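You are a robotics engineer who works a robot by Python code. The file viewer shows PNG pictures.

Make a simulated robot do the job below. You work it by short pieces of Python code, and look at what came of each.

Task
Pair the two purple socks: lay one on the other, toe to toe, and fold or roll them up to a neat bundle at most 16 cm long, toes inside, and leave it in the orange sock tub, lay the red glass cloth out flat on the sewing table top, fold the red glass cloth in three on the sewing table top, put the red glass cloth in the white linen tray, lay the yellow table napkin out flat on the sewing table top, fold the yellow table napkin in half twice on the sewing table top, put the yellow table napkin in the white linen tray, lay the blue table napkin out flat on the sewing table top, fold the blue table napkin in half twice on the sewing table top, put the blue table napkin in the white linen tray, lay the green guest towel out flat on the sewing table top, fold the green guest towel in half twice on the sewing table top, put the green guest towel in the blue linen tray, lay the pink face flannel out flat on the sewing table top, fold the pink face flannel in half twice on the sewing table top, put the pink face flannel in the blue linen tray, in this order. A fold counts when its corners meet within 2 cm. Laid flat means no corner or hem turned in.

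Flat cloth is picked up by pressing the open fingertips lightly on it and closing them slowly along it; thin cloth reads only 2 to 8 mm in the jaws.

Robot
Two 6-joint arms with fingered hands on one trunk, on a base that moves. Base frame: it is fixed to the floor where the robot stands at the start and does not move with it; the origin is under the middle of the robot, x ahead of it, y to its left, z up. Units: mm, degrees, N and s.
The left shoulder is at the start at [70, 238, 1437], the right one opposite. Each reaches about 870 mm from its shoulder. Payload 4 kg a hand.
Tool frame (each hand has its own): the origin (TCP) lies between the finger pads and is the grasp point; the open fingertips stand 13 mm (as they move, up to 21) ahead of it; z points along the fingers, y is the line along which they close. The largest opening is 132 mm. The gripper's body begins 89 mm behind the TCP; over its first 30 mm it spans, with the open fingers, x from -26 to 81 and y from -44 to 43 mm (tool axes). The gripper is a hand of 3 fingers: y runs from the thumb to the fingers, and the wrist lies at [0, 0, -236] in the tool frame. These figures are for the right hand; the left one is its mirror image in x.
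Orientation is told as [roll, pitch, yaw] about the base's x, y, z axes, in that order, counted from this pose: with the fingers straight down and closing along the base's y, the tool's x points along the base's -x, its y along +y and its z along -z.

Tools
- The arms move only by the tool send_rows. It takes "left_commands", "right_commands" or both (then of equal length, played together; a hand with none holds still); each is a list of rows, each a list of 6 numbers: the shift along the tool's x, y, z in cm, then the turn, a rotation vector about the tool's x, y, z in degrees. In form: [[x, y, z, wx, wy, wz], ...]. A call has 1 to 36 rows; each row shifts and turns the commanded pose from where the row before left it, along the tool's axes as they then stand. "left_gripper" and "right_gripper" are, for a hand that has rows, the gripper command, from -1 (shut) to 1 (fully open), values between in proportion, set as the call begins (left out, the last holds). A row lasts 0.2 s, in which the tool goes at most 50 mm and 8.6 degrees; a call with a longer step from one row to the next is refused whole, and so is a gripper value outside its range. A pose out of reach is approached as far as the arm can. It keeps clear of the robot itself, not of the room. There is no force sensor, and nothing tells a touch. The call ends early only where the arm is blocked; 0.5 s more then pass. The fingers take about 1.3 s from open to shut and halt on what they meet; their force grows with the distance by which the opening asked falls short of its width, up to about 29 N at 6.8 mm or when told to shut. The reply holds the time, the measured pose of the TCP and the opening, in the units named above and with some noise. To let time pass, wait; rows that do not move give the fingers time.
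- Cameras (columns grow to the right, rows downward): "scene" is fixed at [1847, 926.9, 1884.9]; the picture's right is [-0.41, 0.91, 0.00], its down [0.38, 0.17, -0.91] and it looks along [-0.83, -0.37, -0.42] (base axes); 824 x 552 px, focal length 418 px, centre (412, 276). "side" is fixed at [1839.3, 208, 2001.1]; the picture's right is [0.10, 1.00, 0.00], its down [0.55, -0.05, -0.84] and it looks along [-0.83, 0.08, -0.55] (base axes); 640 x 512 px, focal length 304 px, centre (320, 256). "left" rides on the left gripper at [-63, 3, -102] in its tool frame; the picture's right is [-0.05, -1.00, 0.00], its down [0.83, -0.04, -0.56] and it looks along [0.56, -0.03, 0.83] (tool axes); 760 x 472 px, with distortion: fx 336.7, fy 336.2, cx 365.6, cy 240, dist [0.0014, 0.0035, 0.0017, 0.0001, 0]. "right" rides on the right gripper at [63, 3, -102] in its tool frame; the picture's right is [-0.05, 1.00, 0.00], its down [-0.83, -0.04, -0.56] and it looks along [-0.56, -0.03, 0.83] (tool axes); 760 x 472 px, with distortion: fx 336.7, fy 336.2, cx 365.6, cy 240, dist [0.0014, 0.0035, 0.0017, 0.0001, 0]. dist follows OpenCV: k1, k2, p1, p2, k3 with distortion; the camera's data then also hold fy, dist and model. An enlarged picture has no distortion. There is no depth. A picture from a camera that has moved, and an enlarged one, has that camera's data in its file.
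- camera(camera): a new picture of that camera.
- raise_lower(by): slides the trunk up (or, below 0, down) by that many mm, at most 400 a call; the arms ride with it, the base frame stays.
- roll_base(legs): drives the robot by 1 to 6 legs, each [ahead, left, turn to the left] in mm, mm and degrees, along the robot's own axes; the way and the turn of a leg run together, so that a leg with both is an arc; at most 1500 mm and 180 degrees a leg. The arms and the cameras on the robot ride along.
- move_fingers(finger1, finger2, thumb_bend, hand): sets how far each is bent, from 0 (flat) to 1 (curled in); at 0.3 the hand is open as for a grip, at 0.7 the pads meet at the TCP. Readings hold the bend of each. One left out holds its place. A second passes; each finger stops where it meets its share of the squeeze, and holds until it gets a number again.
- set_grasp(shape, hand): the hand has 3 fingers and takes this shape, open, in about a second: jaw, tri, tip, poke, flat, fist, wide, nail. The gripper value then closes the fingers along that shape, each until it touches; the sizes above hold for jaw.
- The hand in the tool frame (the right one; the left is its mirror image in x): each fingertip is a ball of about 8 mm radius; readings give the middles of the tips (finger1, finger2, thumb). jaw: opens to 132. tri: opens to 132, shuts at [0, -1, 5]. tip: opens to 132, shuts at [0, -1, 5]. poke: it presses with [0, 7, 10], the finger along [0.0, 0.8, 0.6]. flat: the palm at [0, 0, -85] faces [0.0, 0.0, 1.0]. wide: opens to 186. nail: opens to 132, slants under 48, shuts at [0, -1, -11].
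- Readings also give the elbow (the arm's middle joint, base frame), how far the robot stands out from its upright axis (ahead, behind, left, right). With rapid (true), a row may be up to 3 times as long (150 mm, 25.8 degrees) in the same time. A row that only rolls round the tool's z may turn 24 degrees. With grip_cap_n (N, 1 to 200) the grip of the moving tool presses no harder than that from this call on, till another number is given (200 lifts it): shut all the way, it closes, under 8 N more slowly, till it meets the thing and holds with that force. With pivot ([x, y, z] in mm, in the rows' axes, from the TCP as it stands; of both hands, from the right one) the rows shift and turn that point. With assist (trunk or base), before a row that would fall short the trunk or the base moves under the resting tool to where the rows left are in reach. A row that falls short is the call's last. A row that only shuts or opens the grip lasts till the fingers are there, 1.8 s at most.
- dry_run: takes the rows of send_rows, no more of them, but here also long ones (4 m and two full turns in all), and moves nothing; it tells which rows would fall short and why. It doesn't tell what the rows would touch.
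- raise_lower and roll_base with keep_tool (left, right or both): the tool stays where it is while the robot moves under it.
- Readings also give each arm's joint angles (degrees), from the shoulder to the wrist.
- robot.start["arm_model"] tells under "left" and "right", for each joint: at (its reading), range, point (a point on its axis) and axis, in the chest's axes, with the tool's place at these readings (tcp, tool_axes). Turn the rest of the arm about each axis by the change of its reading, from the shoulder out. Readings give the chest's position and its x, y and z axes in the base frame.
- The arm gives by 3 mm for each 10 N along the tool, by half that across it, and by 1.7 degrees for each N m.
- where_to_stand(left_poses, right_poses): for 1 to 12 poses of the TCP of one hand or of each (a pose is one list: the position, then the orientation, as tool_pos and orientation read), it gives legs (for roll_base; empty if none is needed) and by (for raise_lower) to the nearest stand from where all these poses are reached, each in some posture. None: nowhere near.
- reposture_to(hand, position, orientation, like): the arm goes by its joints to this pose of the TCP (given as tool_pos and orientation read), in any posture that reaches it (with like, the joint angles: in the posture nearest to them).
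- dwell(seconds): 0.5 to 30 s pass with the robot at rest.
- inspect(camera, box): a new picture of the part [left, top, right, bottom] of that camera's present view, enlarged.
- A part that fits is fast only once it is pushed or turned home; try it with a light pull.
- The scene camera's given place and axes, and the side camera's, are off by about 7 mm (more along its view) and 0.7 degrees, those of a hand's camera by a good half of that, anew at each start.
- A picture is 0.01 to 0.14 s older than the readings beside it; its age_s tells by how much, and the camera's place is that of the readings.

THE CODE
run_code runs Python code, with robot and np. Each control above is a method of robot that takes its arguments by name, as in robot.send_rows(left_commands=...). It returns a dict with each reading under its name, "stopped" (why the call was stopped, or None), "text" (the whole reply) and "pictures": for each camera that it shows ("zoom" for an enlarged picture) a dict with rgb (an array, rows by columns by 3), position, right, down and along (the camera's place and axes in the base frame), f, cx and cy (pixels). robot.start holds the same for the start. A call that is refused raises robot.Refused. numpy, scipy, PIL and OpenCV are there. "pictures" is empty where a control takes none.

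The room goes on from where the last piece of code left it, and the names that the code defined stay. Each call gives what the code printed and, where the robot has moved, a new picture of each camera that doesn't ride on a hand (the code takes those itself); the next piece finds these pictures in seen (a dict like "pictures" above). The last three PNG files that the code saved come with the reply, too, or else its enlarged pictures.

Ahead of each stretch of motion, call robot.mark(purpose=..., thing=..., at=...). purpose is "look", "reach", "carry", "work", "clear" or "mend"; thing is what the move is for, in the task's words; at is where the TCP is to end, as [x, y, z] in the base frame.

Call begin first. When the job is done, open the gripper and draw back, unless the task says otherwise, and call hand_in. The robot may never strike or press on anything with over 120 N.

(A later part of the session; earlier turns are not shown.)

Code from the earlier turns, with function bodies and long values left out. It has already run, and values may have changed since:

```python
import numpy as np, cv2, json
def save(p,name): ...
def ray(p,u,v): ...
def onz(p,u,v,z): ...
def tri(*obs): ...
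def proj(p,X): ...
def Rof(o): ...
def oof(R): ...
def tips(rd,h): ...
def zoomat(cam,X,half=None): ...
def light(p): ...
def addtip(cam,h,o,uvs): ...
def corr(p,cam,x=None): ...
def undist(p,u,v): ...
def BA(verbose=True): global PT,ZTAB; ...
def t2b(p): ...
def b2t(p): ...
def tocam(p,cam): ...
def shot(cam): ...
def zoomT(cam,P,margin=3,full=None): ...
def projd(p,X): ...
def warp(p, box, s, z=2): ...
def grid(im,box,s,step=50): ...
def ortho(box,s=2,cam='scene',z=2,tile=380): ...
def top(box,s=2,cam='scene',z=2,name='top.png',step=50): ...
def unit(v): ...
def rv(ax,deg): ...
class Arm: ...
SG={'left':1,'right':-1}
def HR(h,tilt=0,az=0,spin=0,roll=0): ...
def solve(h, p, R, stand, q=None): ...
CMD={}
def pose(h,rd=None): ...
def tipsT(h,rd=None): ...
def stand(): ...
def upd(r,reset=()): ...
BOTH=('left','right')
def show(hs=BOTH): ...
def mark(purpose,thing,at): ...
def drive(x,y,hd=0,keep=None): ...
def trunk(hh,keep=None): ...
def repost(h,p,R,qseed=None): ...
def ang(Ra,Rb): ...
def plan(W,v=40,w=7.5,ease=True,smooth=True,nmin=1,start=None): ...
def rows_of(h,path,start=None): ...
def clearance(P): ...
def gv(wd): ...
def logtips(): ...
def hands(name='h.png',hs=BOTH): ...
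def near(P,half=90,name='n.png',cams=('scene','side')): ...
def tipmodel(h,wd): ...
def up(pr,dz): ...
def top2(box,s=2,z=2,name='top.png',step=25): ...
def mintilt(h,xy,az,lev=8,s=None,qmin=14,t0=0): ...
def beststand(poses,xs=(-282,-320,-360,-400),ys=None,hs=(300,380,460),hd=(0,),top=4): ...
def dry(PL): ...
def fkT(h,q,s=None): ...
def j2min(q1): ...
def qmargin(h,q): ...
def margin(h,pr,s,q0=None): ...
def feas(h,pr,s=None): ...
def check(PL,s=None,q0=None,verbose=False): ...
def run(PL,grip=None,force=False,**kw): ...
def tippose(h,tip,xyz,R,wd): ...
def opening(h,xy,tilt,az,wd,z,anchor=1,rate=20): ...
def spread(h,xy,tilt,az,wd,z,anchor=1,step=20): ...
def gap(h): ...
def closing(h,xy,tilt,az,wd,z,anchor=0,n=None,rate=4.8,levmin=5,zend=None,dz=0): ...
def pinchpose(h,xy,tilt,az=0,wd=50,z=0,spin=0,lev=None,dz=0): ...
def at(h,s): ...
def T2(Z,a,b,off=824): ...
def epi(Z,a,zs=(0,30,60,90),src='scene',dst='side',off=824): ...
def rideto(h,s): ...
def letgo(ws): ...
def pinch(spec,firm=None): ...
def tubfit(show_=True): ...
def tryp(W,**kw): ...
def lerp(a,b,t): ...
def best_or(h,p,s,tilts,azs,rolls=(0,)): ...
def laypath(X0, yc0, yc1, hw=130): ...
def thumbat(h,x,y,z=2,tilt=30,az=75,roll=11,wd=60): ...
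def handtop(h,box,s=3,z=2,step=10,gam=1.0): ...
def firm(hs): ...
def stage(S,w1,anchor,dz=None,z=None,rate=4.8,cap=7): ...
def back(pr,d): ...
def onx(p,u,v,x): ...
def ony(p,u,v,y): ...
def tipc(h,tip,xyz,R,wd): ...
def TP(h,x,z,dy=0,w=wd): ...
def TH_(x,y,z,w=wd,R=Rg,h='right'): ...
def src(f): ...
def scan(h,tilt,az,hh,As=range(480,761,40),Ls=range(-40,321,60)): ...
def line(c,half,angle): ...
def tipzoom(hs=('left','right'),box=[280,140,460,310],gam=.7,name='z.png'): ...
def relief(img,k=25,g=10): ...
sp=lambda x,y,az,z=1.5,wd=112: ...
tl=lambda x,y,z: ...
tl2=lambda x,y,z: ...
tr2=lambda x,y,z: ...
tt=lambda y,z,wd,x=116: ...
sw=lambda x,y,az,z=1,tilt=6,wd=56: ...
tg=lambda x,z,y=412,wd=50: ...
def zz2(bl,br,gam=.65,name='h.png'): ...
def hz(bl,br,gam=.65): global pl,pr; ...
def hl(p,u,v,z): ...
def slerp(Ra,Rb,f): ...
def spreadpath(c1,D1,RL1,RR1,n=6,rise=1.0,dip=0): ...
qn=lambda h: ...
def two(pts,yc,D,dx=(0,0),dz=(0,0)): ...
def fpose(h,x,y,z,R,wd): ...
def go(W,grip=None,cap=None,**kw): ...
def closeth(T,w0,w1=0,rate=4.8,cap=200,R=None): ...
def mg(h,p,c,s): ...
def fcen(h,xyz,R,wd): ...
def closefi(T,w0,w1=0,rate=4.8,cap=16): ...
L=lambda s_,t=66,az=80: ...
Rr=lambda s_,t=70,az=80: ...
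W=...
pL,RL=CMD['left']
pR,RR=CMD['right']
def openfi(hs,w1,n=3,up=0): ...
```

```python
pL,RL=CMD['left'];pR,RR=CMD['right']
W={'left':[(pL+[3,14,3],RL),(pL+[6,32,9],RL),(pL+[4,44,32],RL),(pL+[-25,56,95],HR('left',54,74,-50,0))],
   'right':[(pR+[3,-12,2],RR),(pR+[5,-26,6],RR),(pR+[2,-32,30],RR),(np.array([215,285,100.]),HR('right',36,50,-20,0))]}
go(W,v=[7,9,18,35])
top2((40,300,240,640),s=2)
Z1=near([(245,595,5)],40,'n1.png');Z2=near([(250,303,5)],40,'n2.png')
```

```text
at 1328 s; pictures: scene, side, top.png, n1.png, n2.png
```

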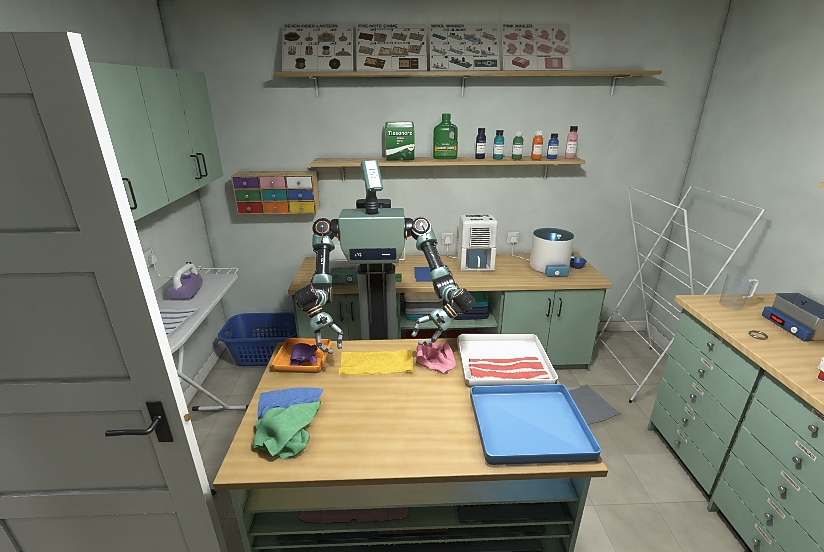

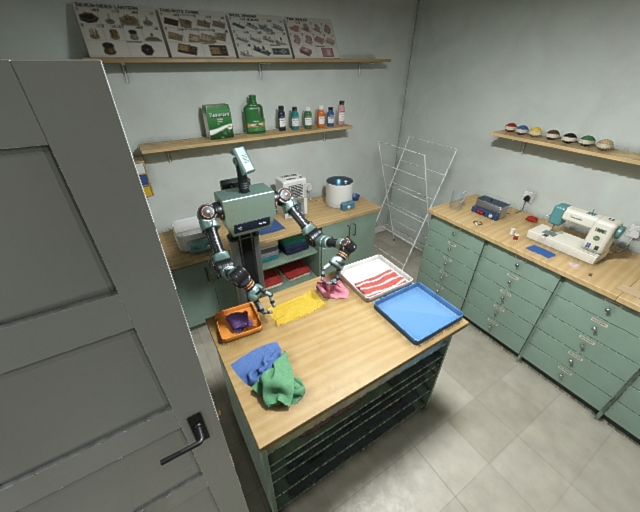

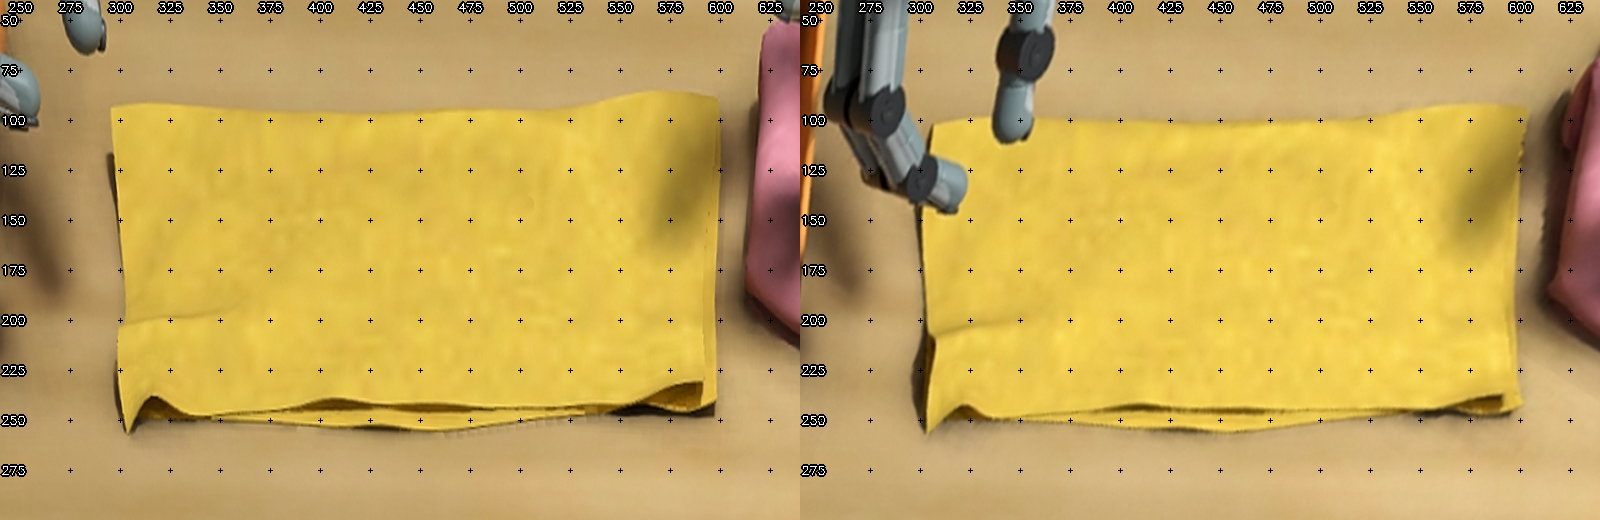

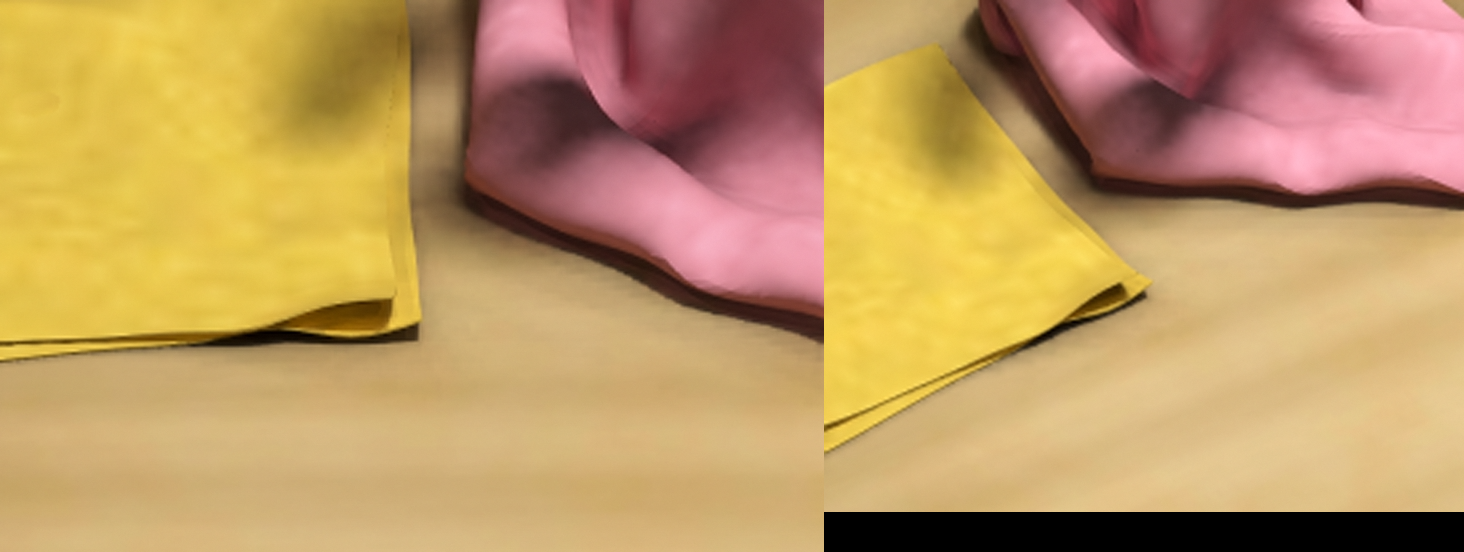

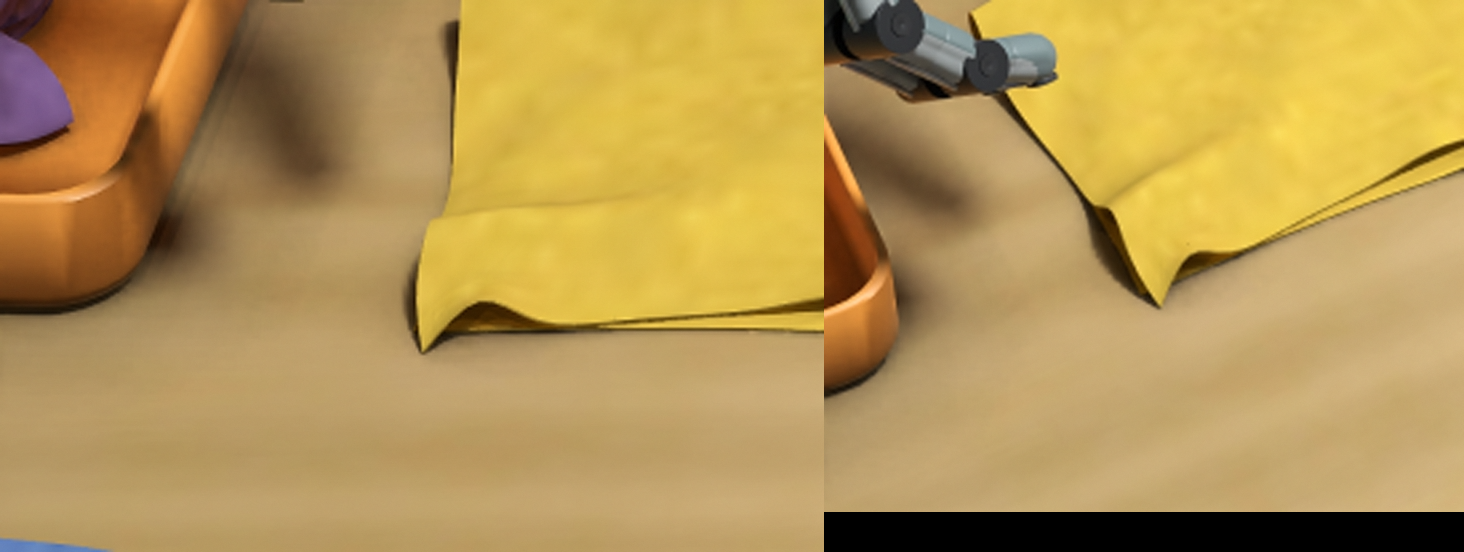

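```python
assert min(tipsT(h)[:,2].min() for h in BOTH)>70
mark('reach','yellow table napkin',[178,449,15])
drive(-488,612)
for h in BOTH: CMD[h]=pose(h)
go({'right':[sp(178,452,-6,z=40),sp(178,449,-6,z=18),sp(178,449,-6,z=1.8)]},grip={'right':112},v=[30,20,8])
show(['right'])
mark('work','yellow table napkin',[165,430,15])
go({'right':[sp(176,436,4,z=1.8),sp(172,430,24,z=1.8),sp(168,428,50,z=1.8),sp(164,428,78,z=1.8)]},v=8,w=4.5)
show(['right']);top2((-30,360,240,640),s=2)
```

```text
right tcp [177.7 448.6  15.5] err [ 0.  -0.   0.7] ang 0.2 w 112.1 tipz [4.  1.1 3. ] q [ 50.  -8.  51.  -7. -97. 101.]
stand [-483.8  613.6    0.1  401.9] t 1333.9
right tcp [164.6 424.6  15.6] err [ 0.2 -3.   0.8] ang 0.4 w 112.5 tipz [3.6 3.  3.2] q [  48.   -4.   54.    1. -101.   15.]
stand [-483.8  613.3    0.1  401.9] t 1338.3
at 1338 s; pictures: scene, side, top.png
```

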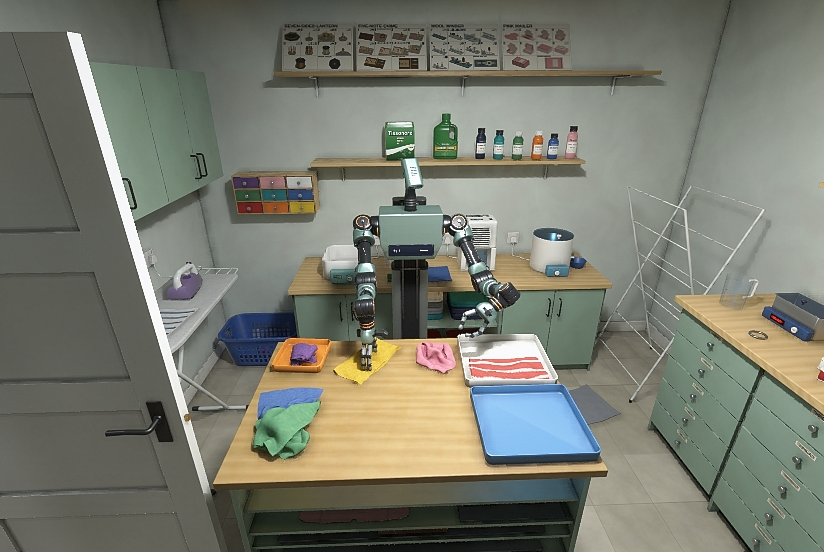

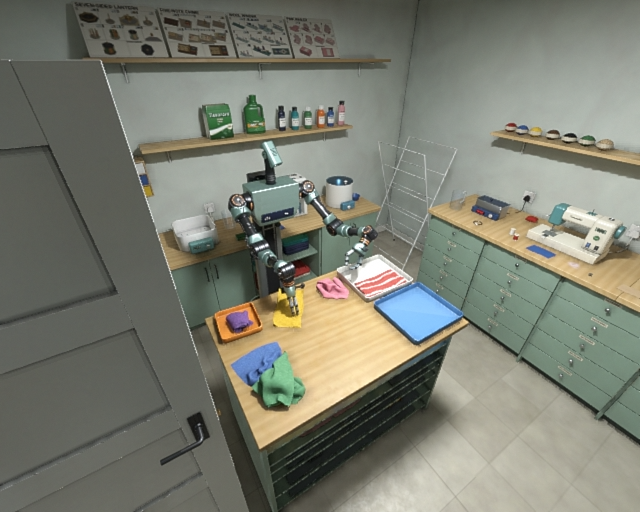

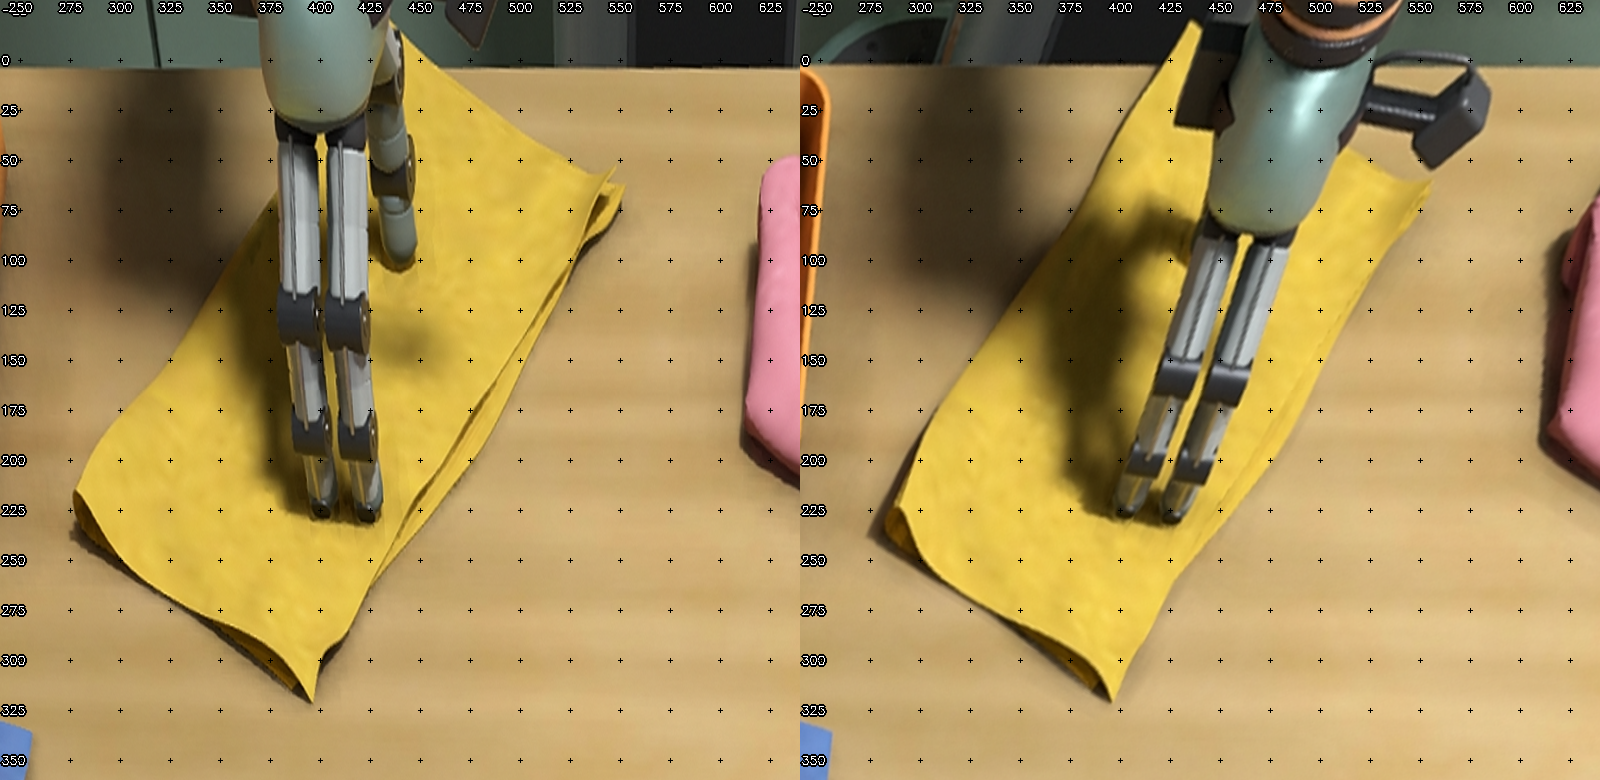

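```python
sp2=lambda x,y,az,z=1.5,dz=-1.0,wd=112: at('right',dict(xy=(x,y),tilt=3,az=az,wd=wd,z=z,dz=dz))
go({'right':[sp2(164,426,78,z=15),sp2(160,420,66,z=18),sp2(158,417,57,z=10),sp2(158,417,57,z=2.0)]},v=[8,15,10,6],w=6)
show(['right'])
go({'right':[sp2(158,421,75,z=2.0),sp2(157,425,92,z=2.0)]},v=8,w=4)
show(['right']);top2((-30,360,240,640),s=2)
```

```text
right tcp [159.9 415.4  15.6] err [ 1.6 -1.1  1.2] ang 0.2 w 112.5 tipz [3.1 3.  3.5] q [  47.   -3.   58.    0. -102.   35.]
stand [-483.8  613.4    0.1  402. ] t 1340.0
right tcp [158.4 424.8  15.9] err [0.9 0.1 1.5] ang 0.3 w 112.0 tipz [3.4 3.1 3.9] q [  48.   -4.   55.    1. -103.    1.]
stand [-483.8  613.4    0.1  401.9] t 1342.3
at 1342 s; pictures: scene, side, top.png
```

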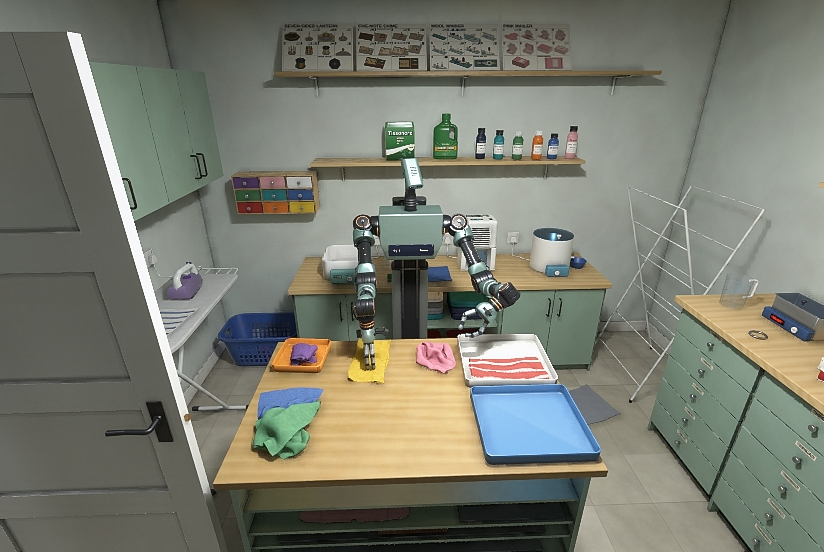

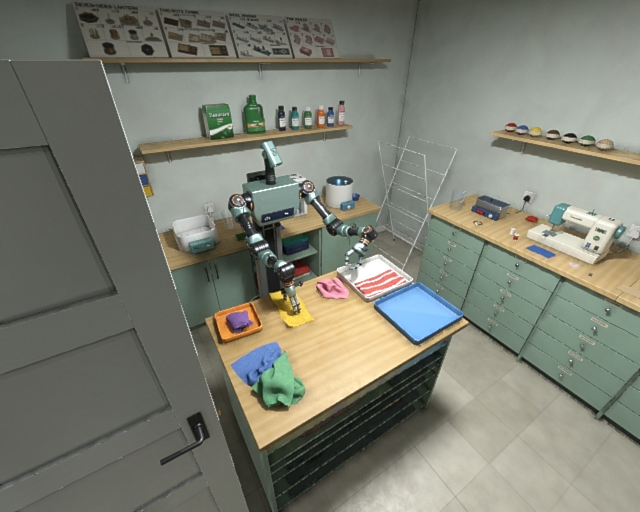

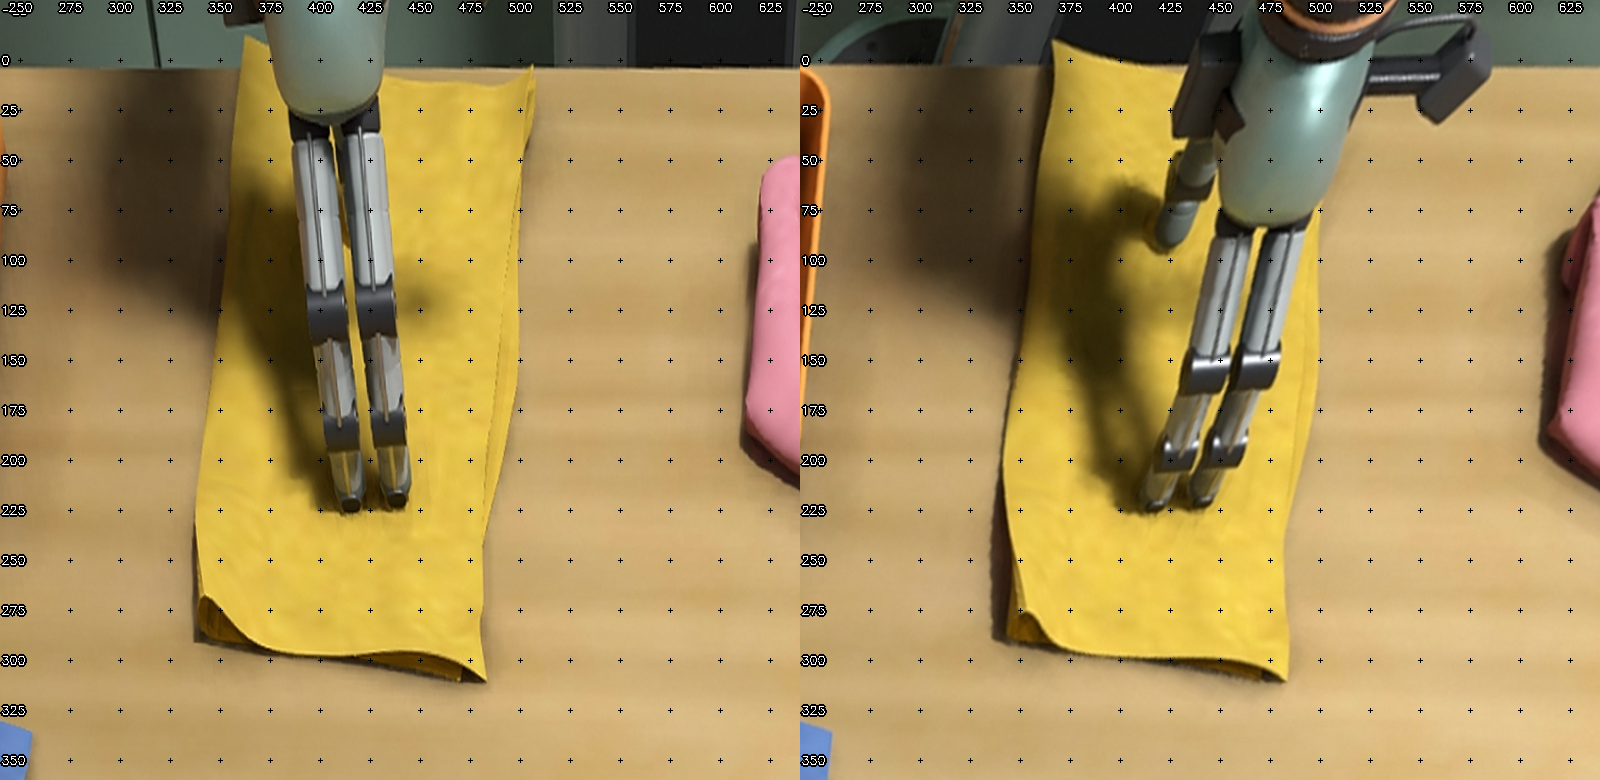

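```python
go({'right':[sp2(156,426,98,z=2.0),sp2(108,426,98,z=2.0)]},v=8,w=4)
show(['right']);top2((-70,320,240,640),s=2)
```

```text
right tcp [109.1 426.6  15.1] err [0.6 0.7 0.7] ang 0.2 w 112.0 tipz [2.7 2.4 3. ] q [  38.   -5.   73.   -1. -111.   -5.]
stand [-484.1  613.4    0.1  401.9] t 1344.4
at 1345 s; pictures: scene, side, top.png
```

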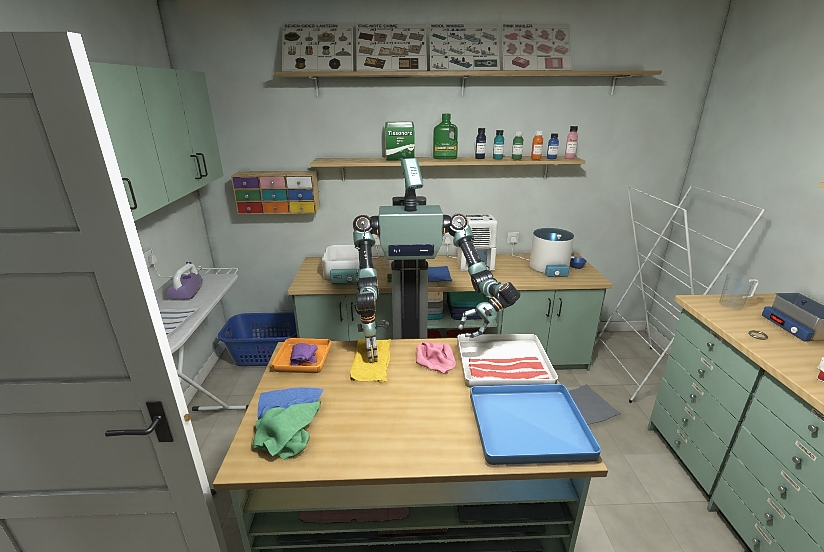

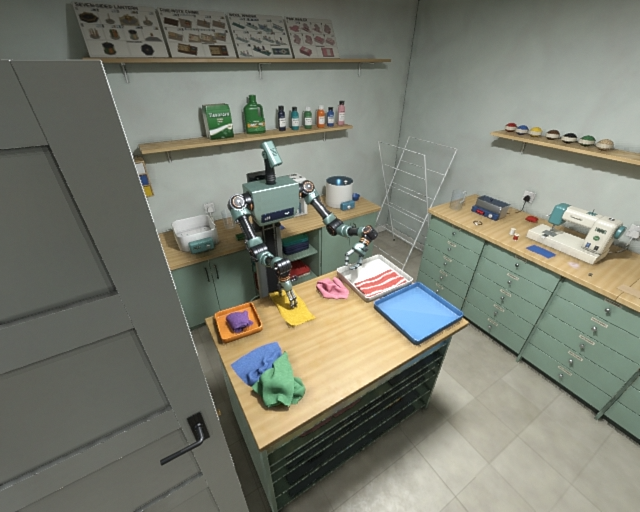

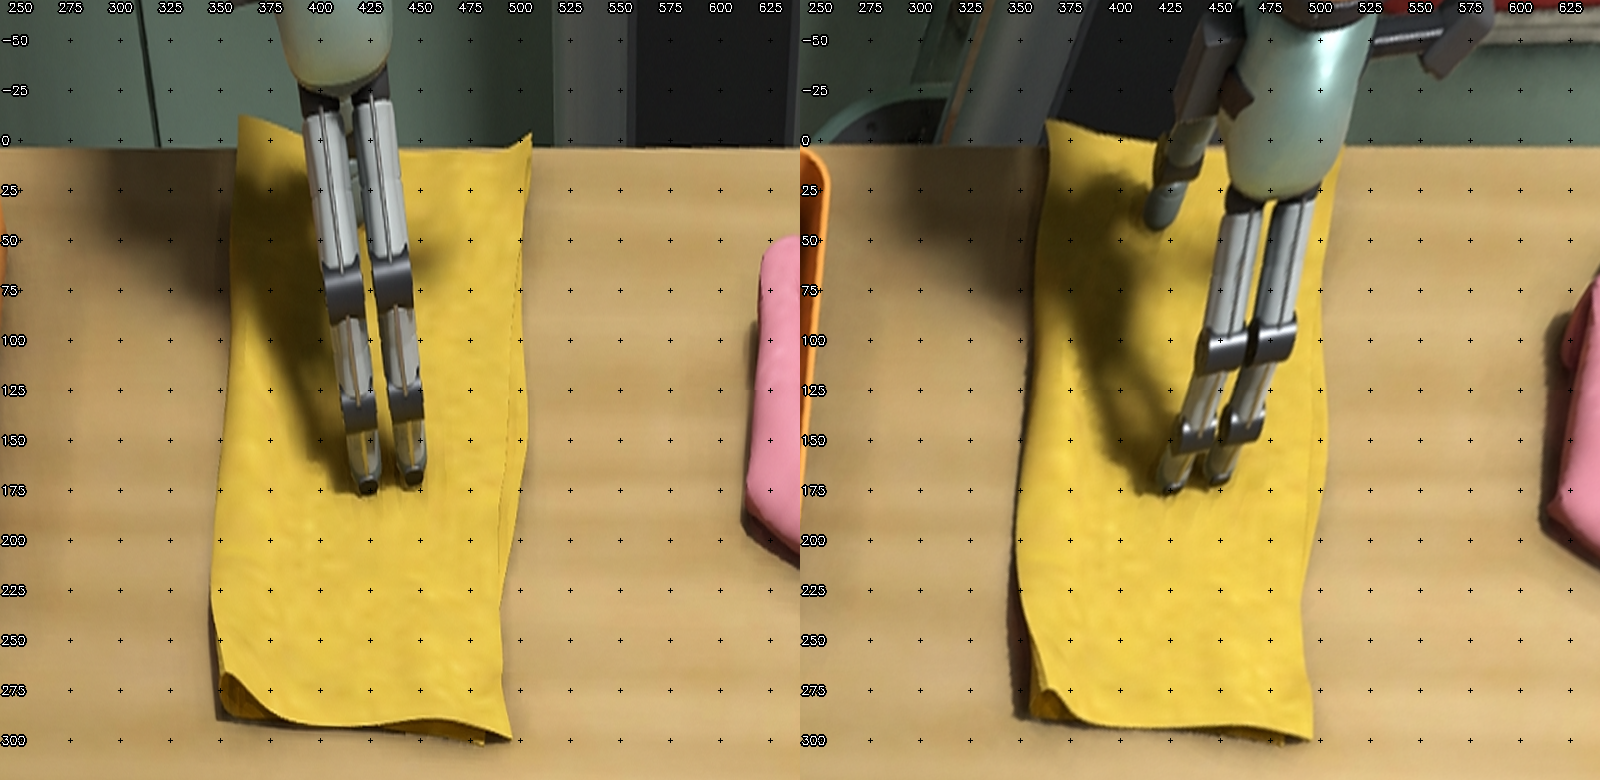

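```python
go({'right':[sp2(110,426,98,z=14),sp2(135,422,92,z=18),sp2(150,420,90,z=11),sp2(150,420,90,z=-0.5)]},v=[8,18,10,6],w=6)
show(['right'])
go({'right':[sp2(128,420,90,z=-0.5)]},v=7)
show(['right']);top2((-70,320,240,640),s=2)
```

```text
right tcp [152.3 420.   15.1] err [1.9 0.2 3.2] ang 0.1 w 111.9 tipz [2.6 2.4 3. ] q [  46.   -3.   58.    1. -104.    2.]
stand [-484.6  613.6    0.1  403.3] t 1346.4
right tcp [129.8 418.9  16.4] err [ 1.4 -0.9  4.5] ang 0.2 w 112.0 tipz [3.8 4.  4.5] q [  41.   -4.   67.    0. -108.    2.]
stand [-485.   613.6    0.1  403.2] t 1347.7
at 1348 s; pictures: scene, side, top.png
```

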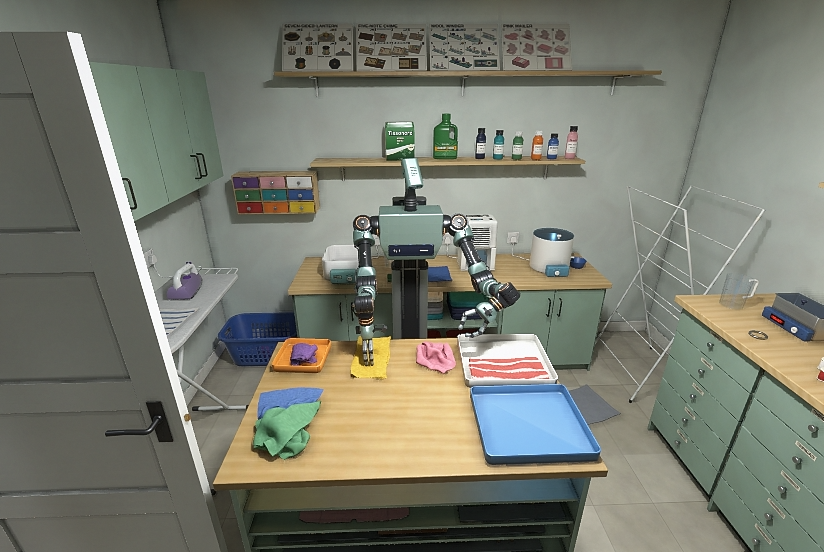

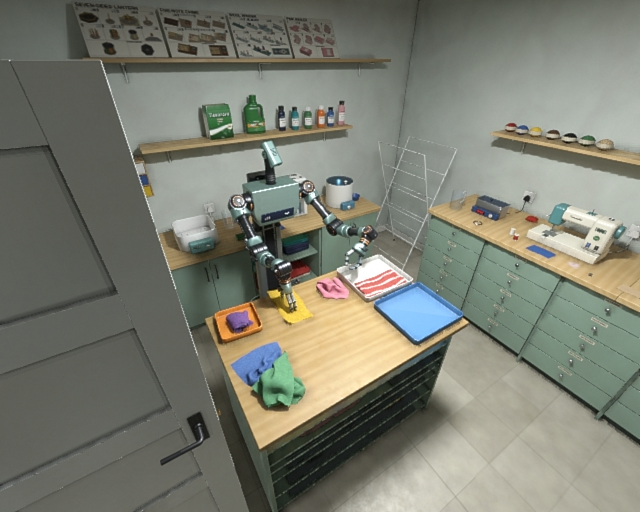

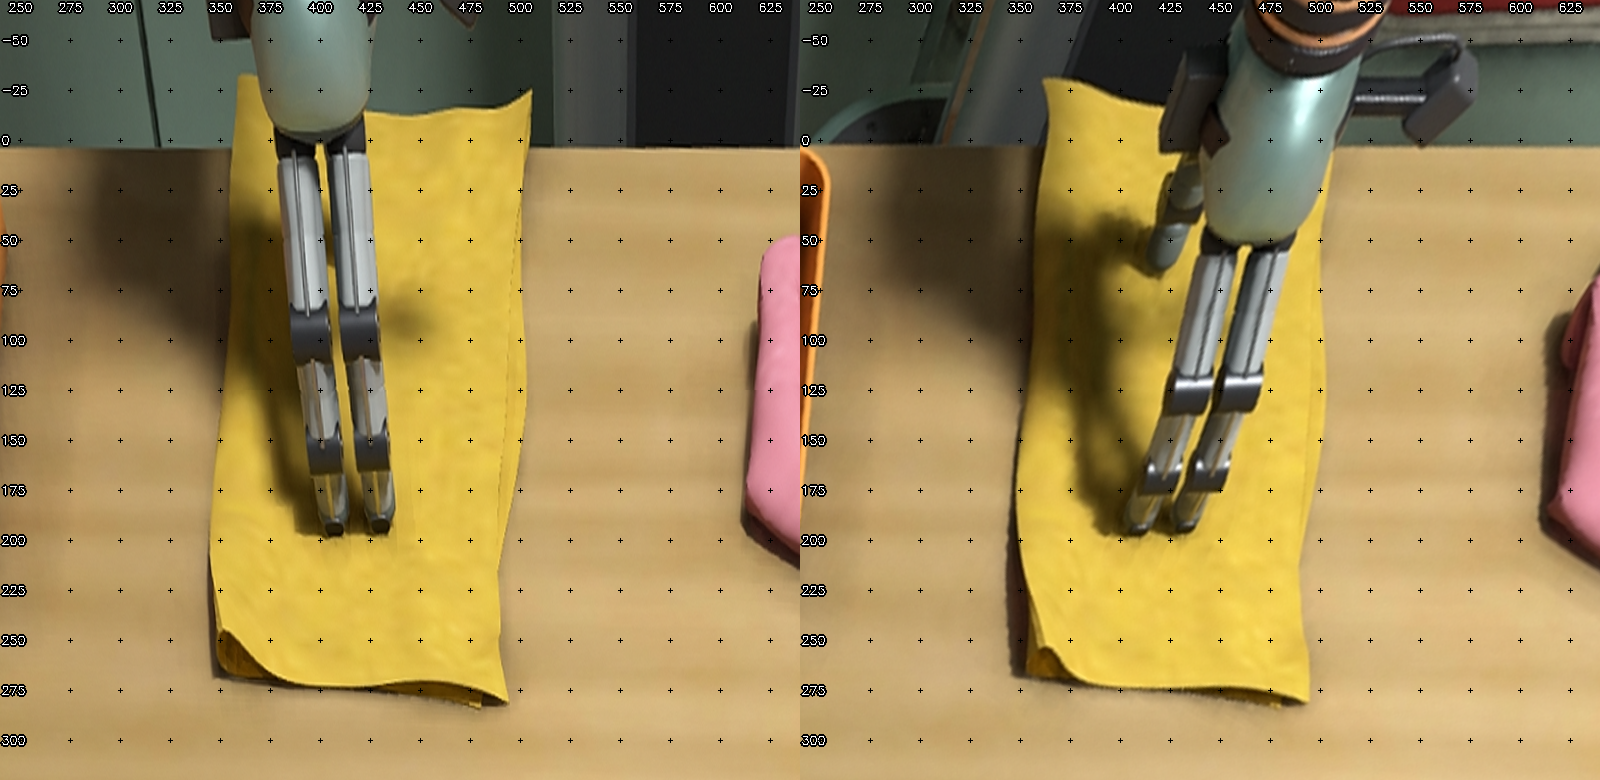

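```python
go({'right':[sp2(106,420,90,z=-0.5)]},v=7)
mark('clear','yellow table napkin',[130,420,70])
go({'right':[sp2(106,420,90,z=16),(np.array([132,412,70.]),HR('right',28,80,-5,0))]},v=[10,30])
assert min(tipsT(h)[:,2].min() for h in BOTH)>45
top2((-70,320,240,640),s=2)
drive(-445,430)
for h in BOTH: CMD[h]=pose(h)
print(stand())
Rh={h:HR(h,60,76,62,8) for h in BOTH}
print([(Rh['right']@v).round(2) for v in np.eye(3)])
for h,y in(('left',485),('right',378)):
    print([round(float(margin(h,tipc(h,2,(x,y,z),Rh[h],72),stand(),qn(h)))) for x,z in((-66,0),(-62,-20),(-24,-50),(-15,-5))])
```

```text
(np.float64(-442.5966967734083), np.float64(428.39816059977153), -0.39000000000000057, np.float64(402.70000000000005))
[array([-0.8,  0.5,  0.3]), array([0.5, 0.3, 0.8]), array([ 0.3,  0.8, -0.5])]
[13, 15, 21, 19]
[13, 15, 15, 15]
at 1354 s; pictures: scene, side, top.png
```

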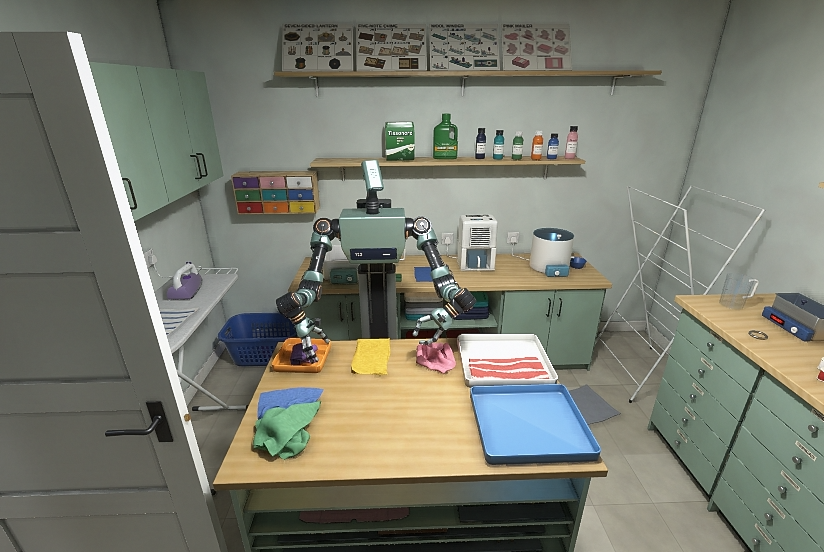

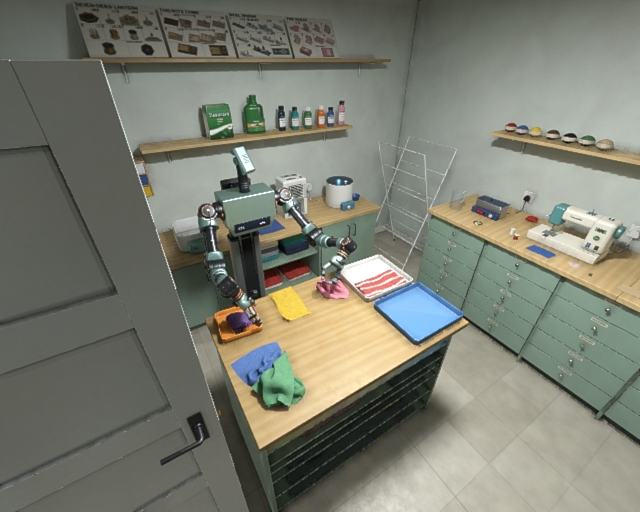

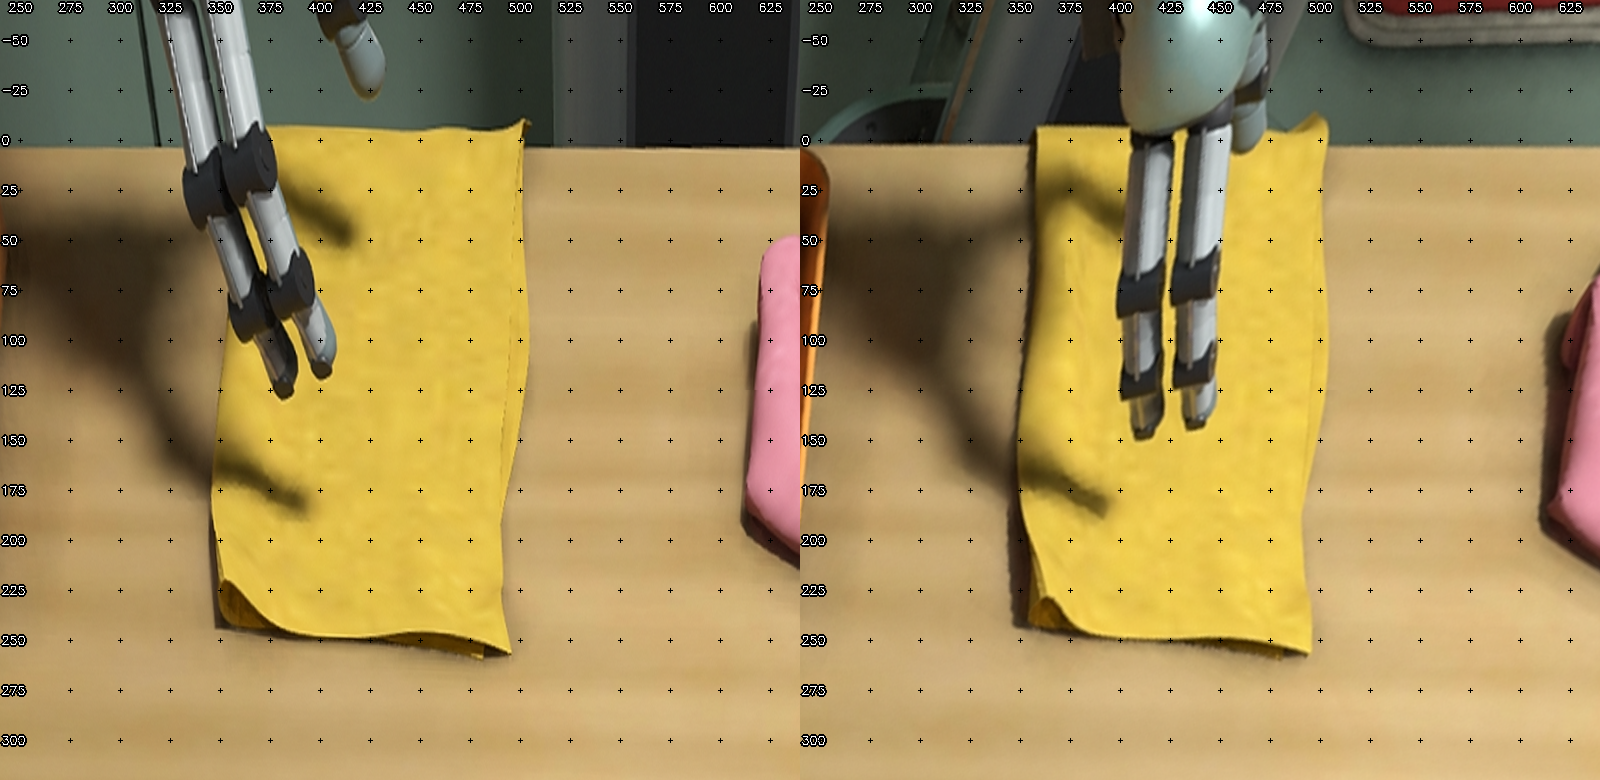

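```python
Y={'left':484,'right':376};wd=78
pR,RR=CMD['right'];pL,RL=CMD['left']
eR=tipc('right',2,(-66,Y['right']-8,-4),Rh['right'],wd);eL=tipc('left',2,(-66,Y['left']+8,-4),Rh['left'],wd)
W={'right':[(pR+[-25,25,25],slerp(RR,eR[1],.15)),(np.array([40,335,105.]),slerp(RR,eR[1],.55)),(eR[0]+[5,-8,45],slerp(RR,eR[1],.9)),eR],
   'left':[(pL+[-40,-20,0],slerp(RL,eL[1],.15)),(np.array([70,550,115.]),slerp(RL,eL[1],.55)),(eL[0]+[5,8,45],slerp(RL,eL[1],.9)),eL]}
mark('reach','yellow table napkin',eR[0])
go(W,grip={'left':wd,'right':wd},v=[30,42,42,25],w=8.3)
show(BOTH)
P=hands('h.png')
```

```text
left tcp [-46.6 479.1  36.9] err [-1.3  0.2 -0.6] ang 0.3 w 77.0 tipz [ 68.   61.6 -12.2] q [-14.   3. 122.  59. -82. -45.]
right tcp [-45.7 380.1  36.8] err [-0.4 -0.9 -0.7] ang 0.5 w 77.1 tipz [ 67.4  61.3 -12.4] q [-14.   1. 122.  57. -83. -46.]
stand [-445.4  426.9   -0.4  402.4] t 1357.5
at 1357 s; pictures: scene, side, h.png
```

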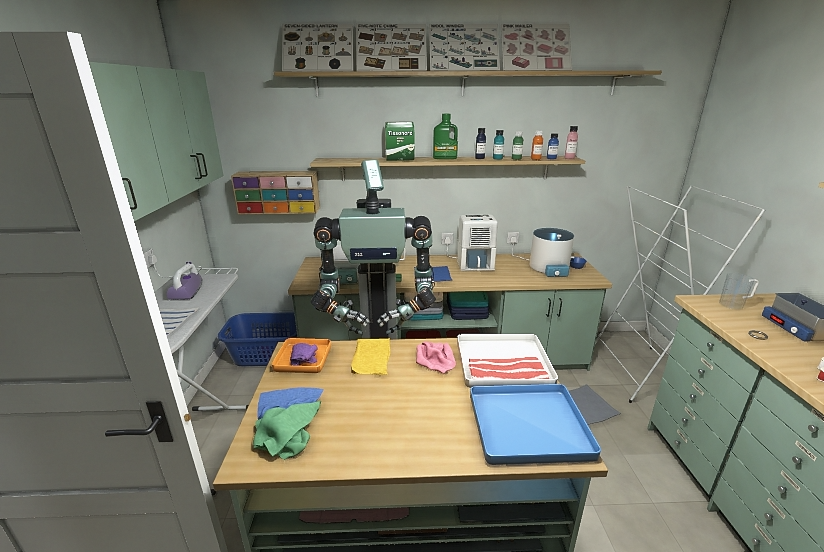

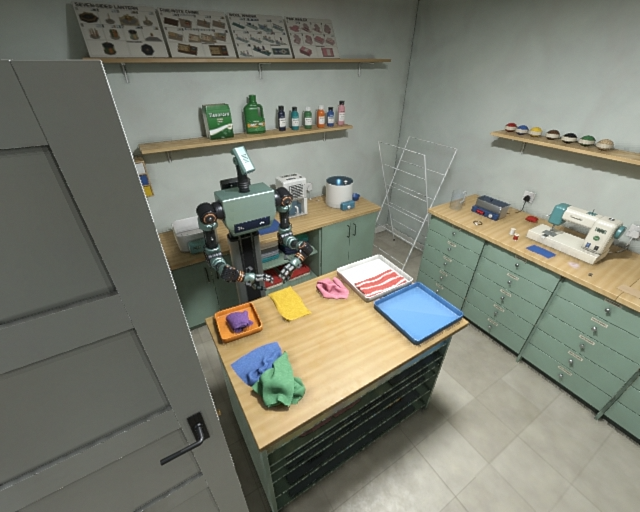

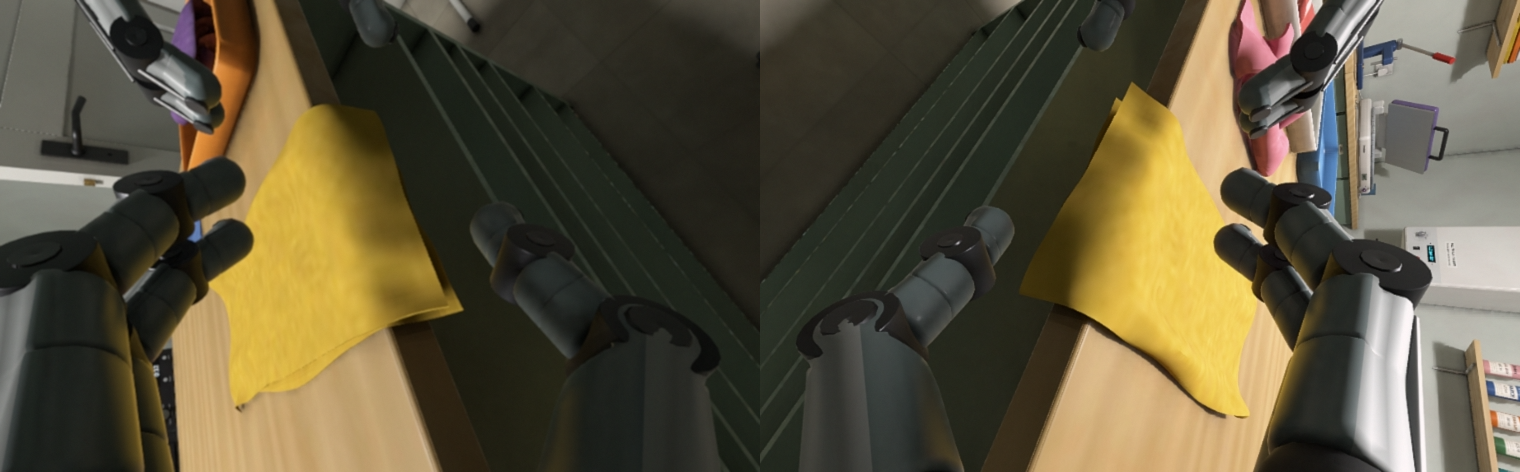

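```python
print('top',tri((P['left'],446,306),(P['right'],1132-760,82)),'bot',tri((P['left'],463,311),(P['right'],1116-760,98)),'fold',tri((P['left'],376,111),(P['right'],1020-760,293)))
Y={'left':483,'right':376}
path=[(-58,-26),(-42,-48),(-22,-52),(-8.5,-45),(-9,-28),(-12,-14),(-15,-5)]
W={h:[tipc(h,2,(x,Y[h]+SG[h]*(5 if i==0 else 0),z),Rh[h],wd) for i,(x,z) in enumerate(path)] for h in BOTH}
go(W,v=[20,18,14,10,10,8,6])
for h in BOTH: print(tipsT(h).round(0))
hz([330,100,560,330],[170,100,400,330]);Z=near([(-20,430,-10)],75)
```

```text
top (array([-30.2, 503.1,  -8.6]), [0.2, 0.2]) bot (array([-22.1, 504.6, -27.5]), [0.0, 0.0]) fold (array([-17.9, 359.2, -36.1]), [1.4, 1.4])
[[ 18. 444.  74.]
 [ 38. 456.  67.]
 [-17. 483.  -6.]]
[[ 20. 414.  75.]
 [ 41. 403.  69.]
 [-12. 376.  -4.]]
at 1360 s; pictures: scene, side, h.png, n.png
```

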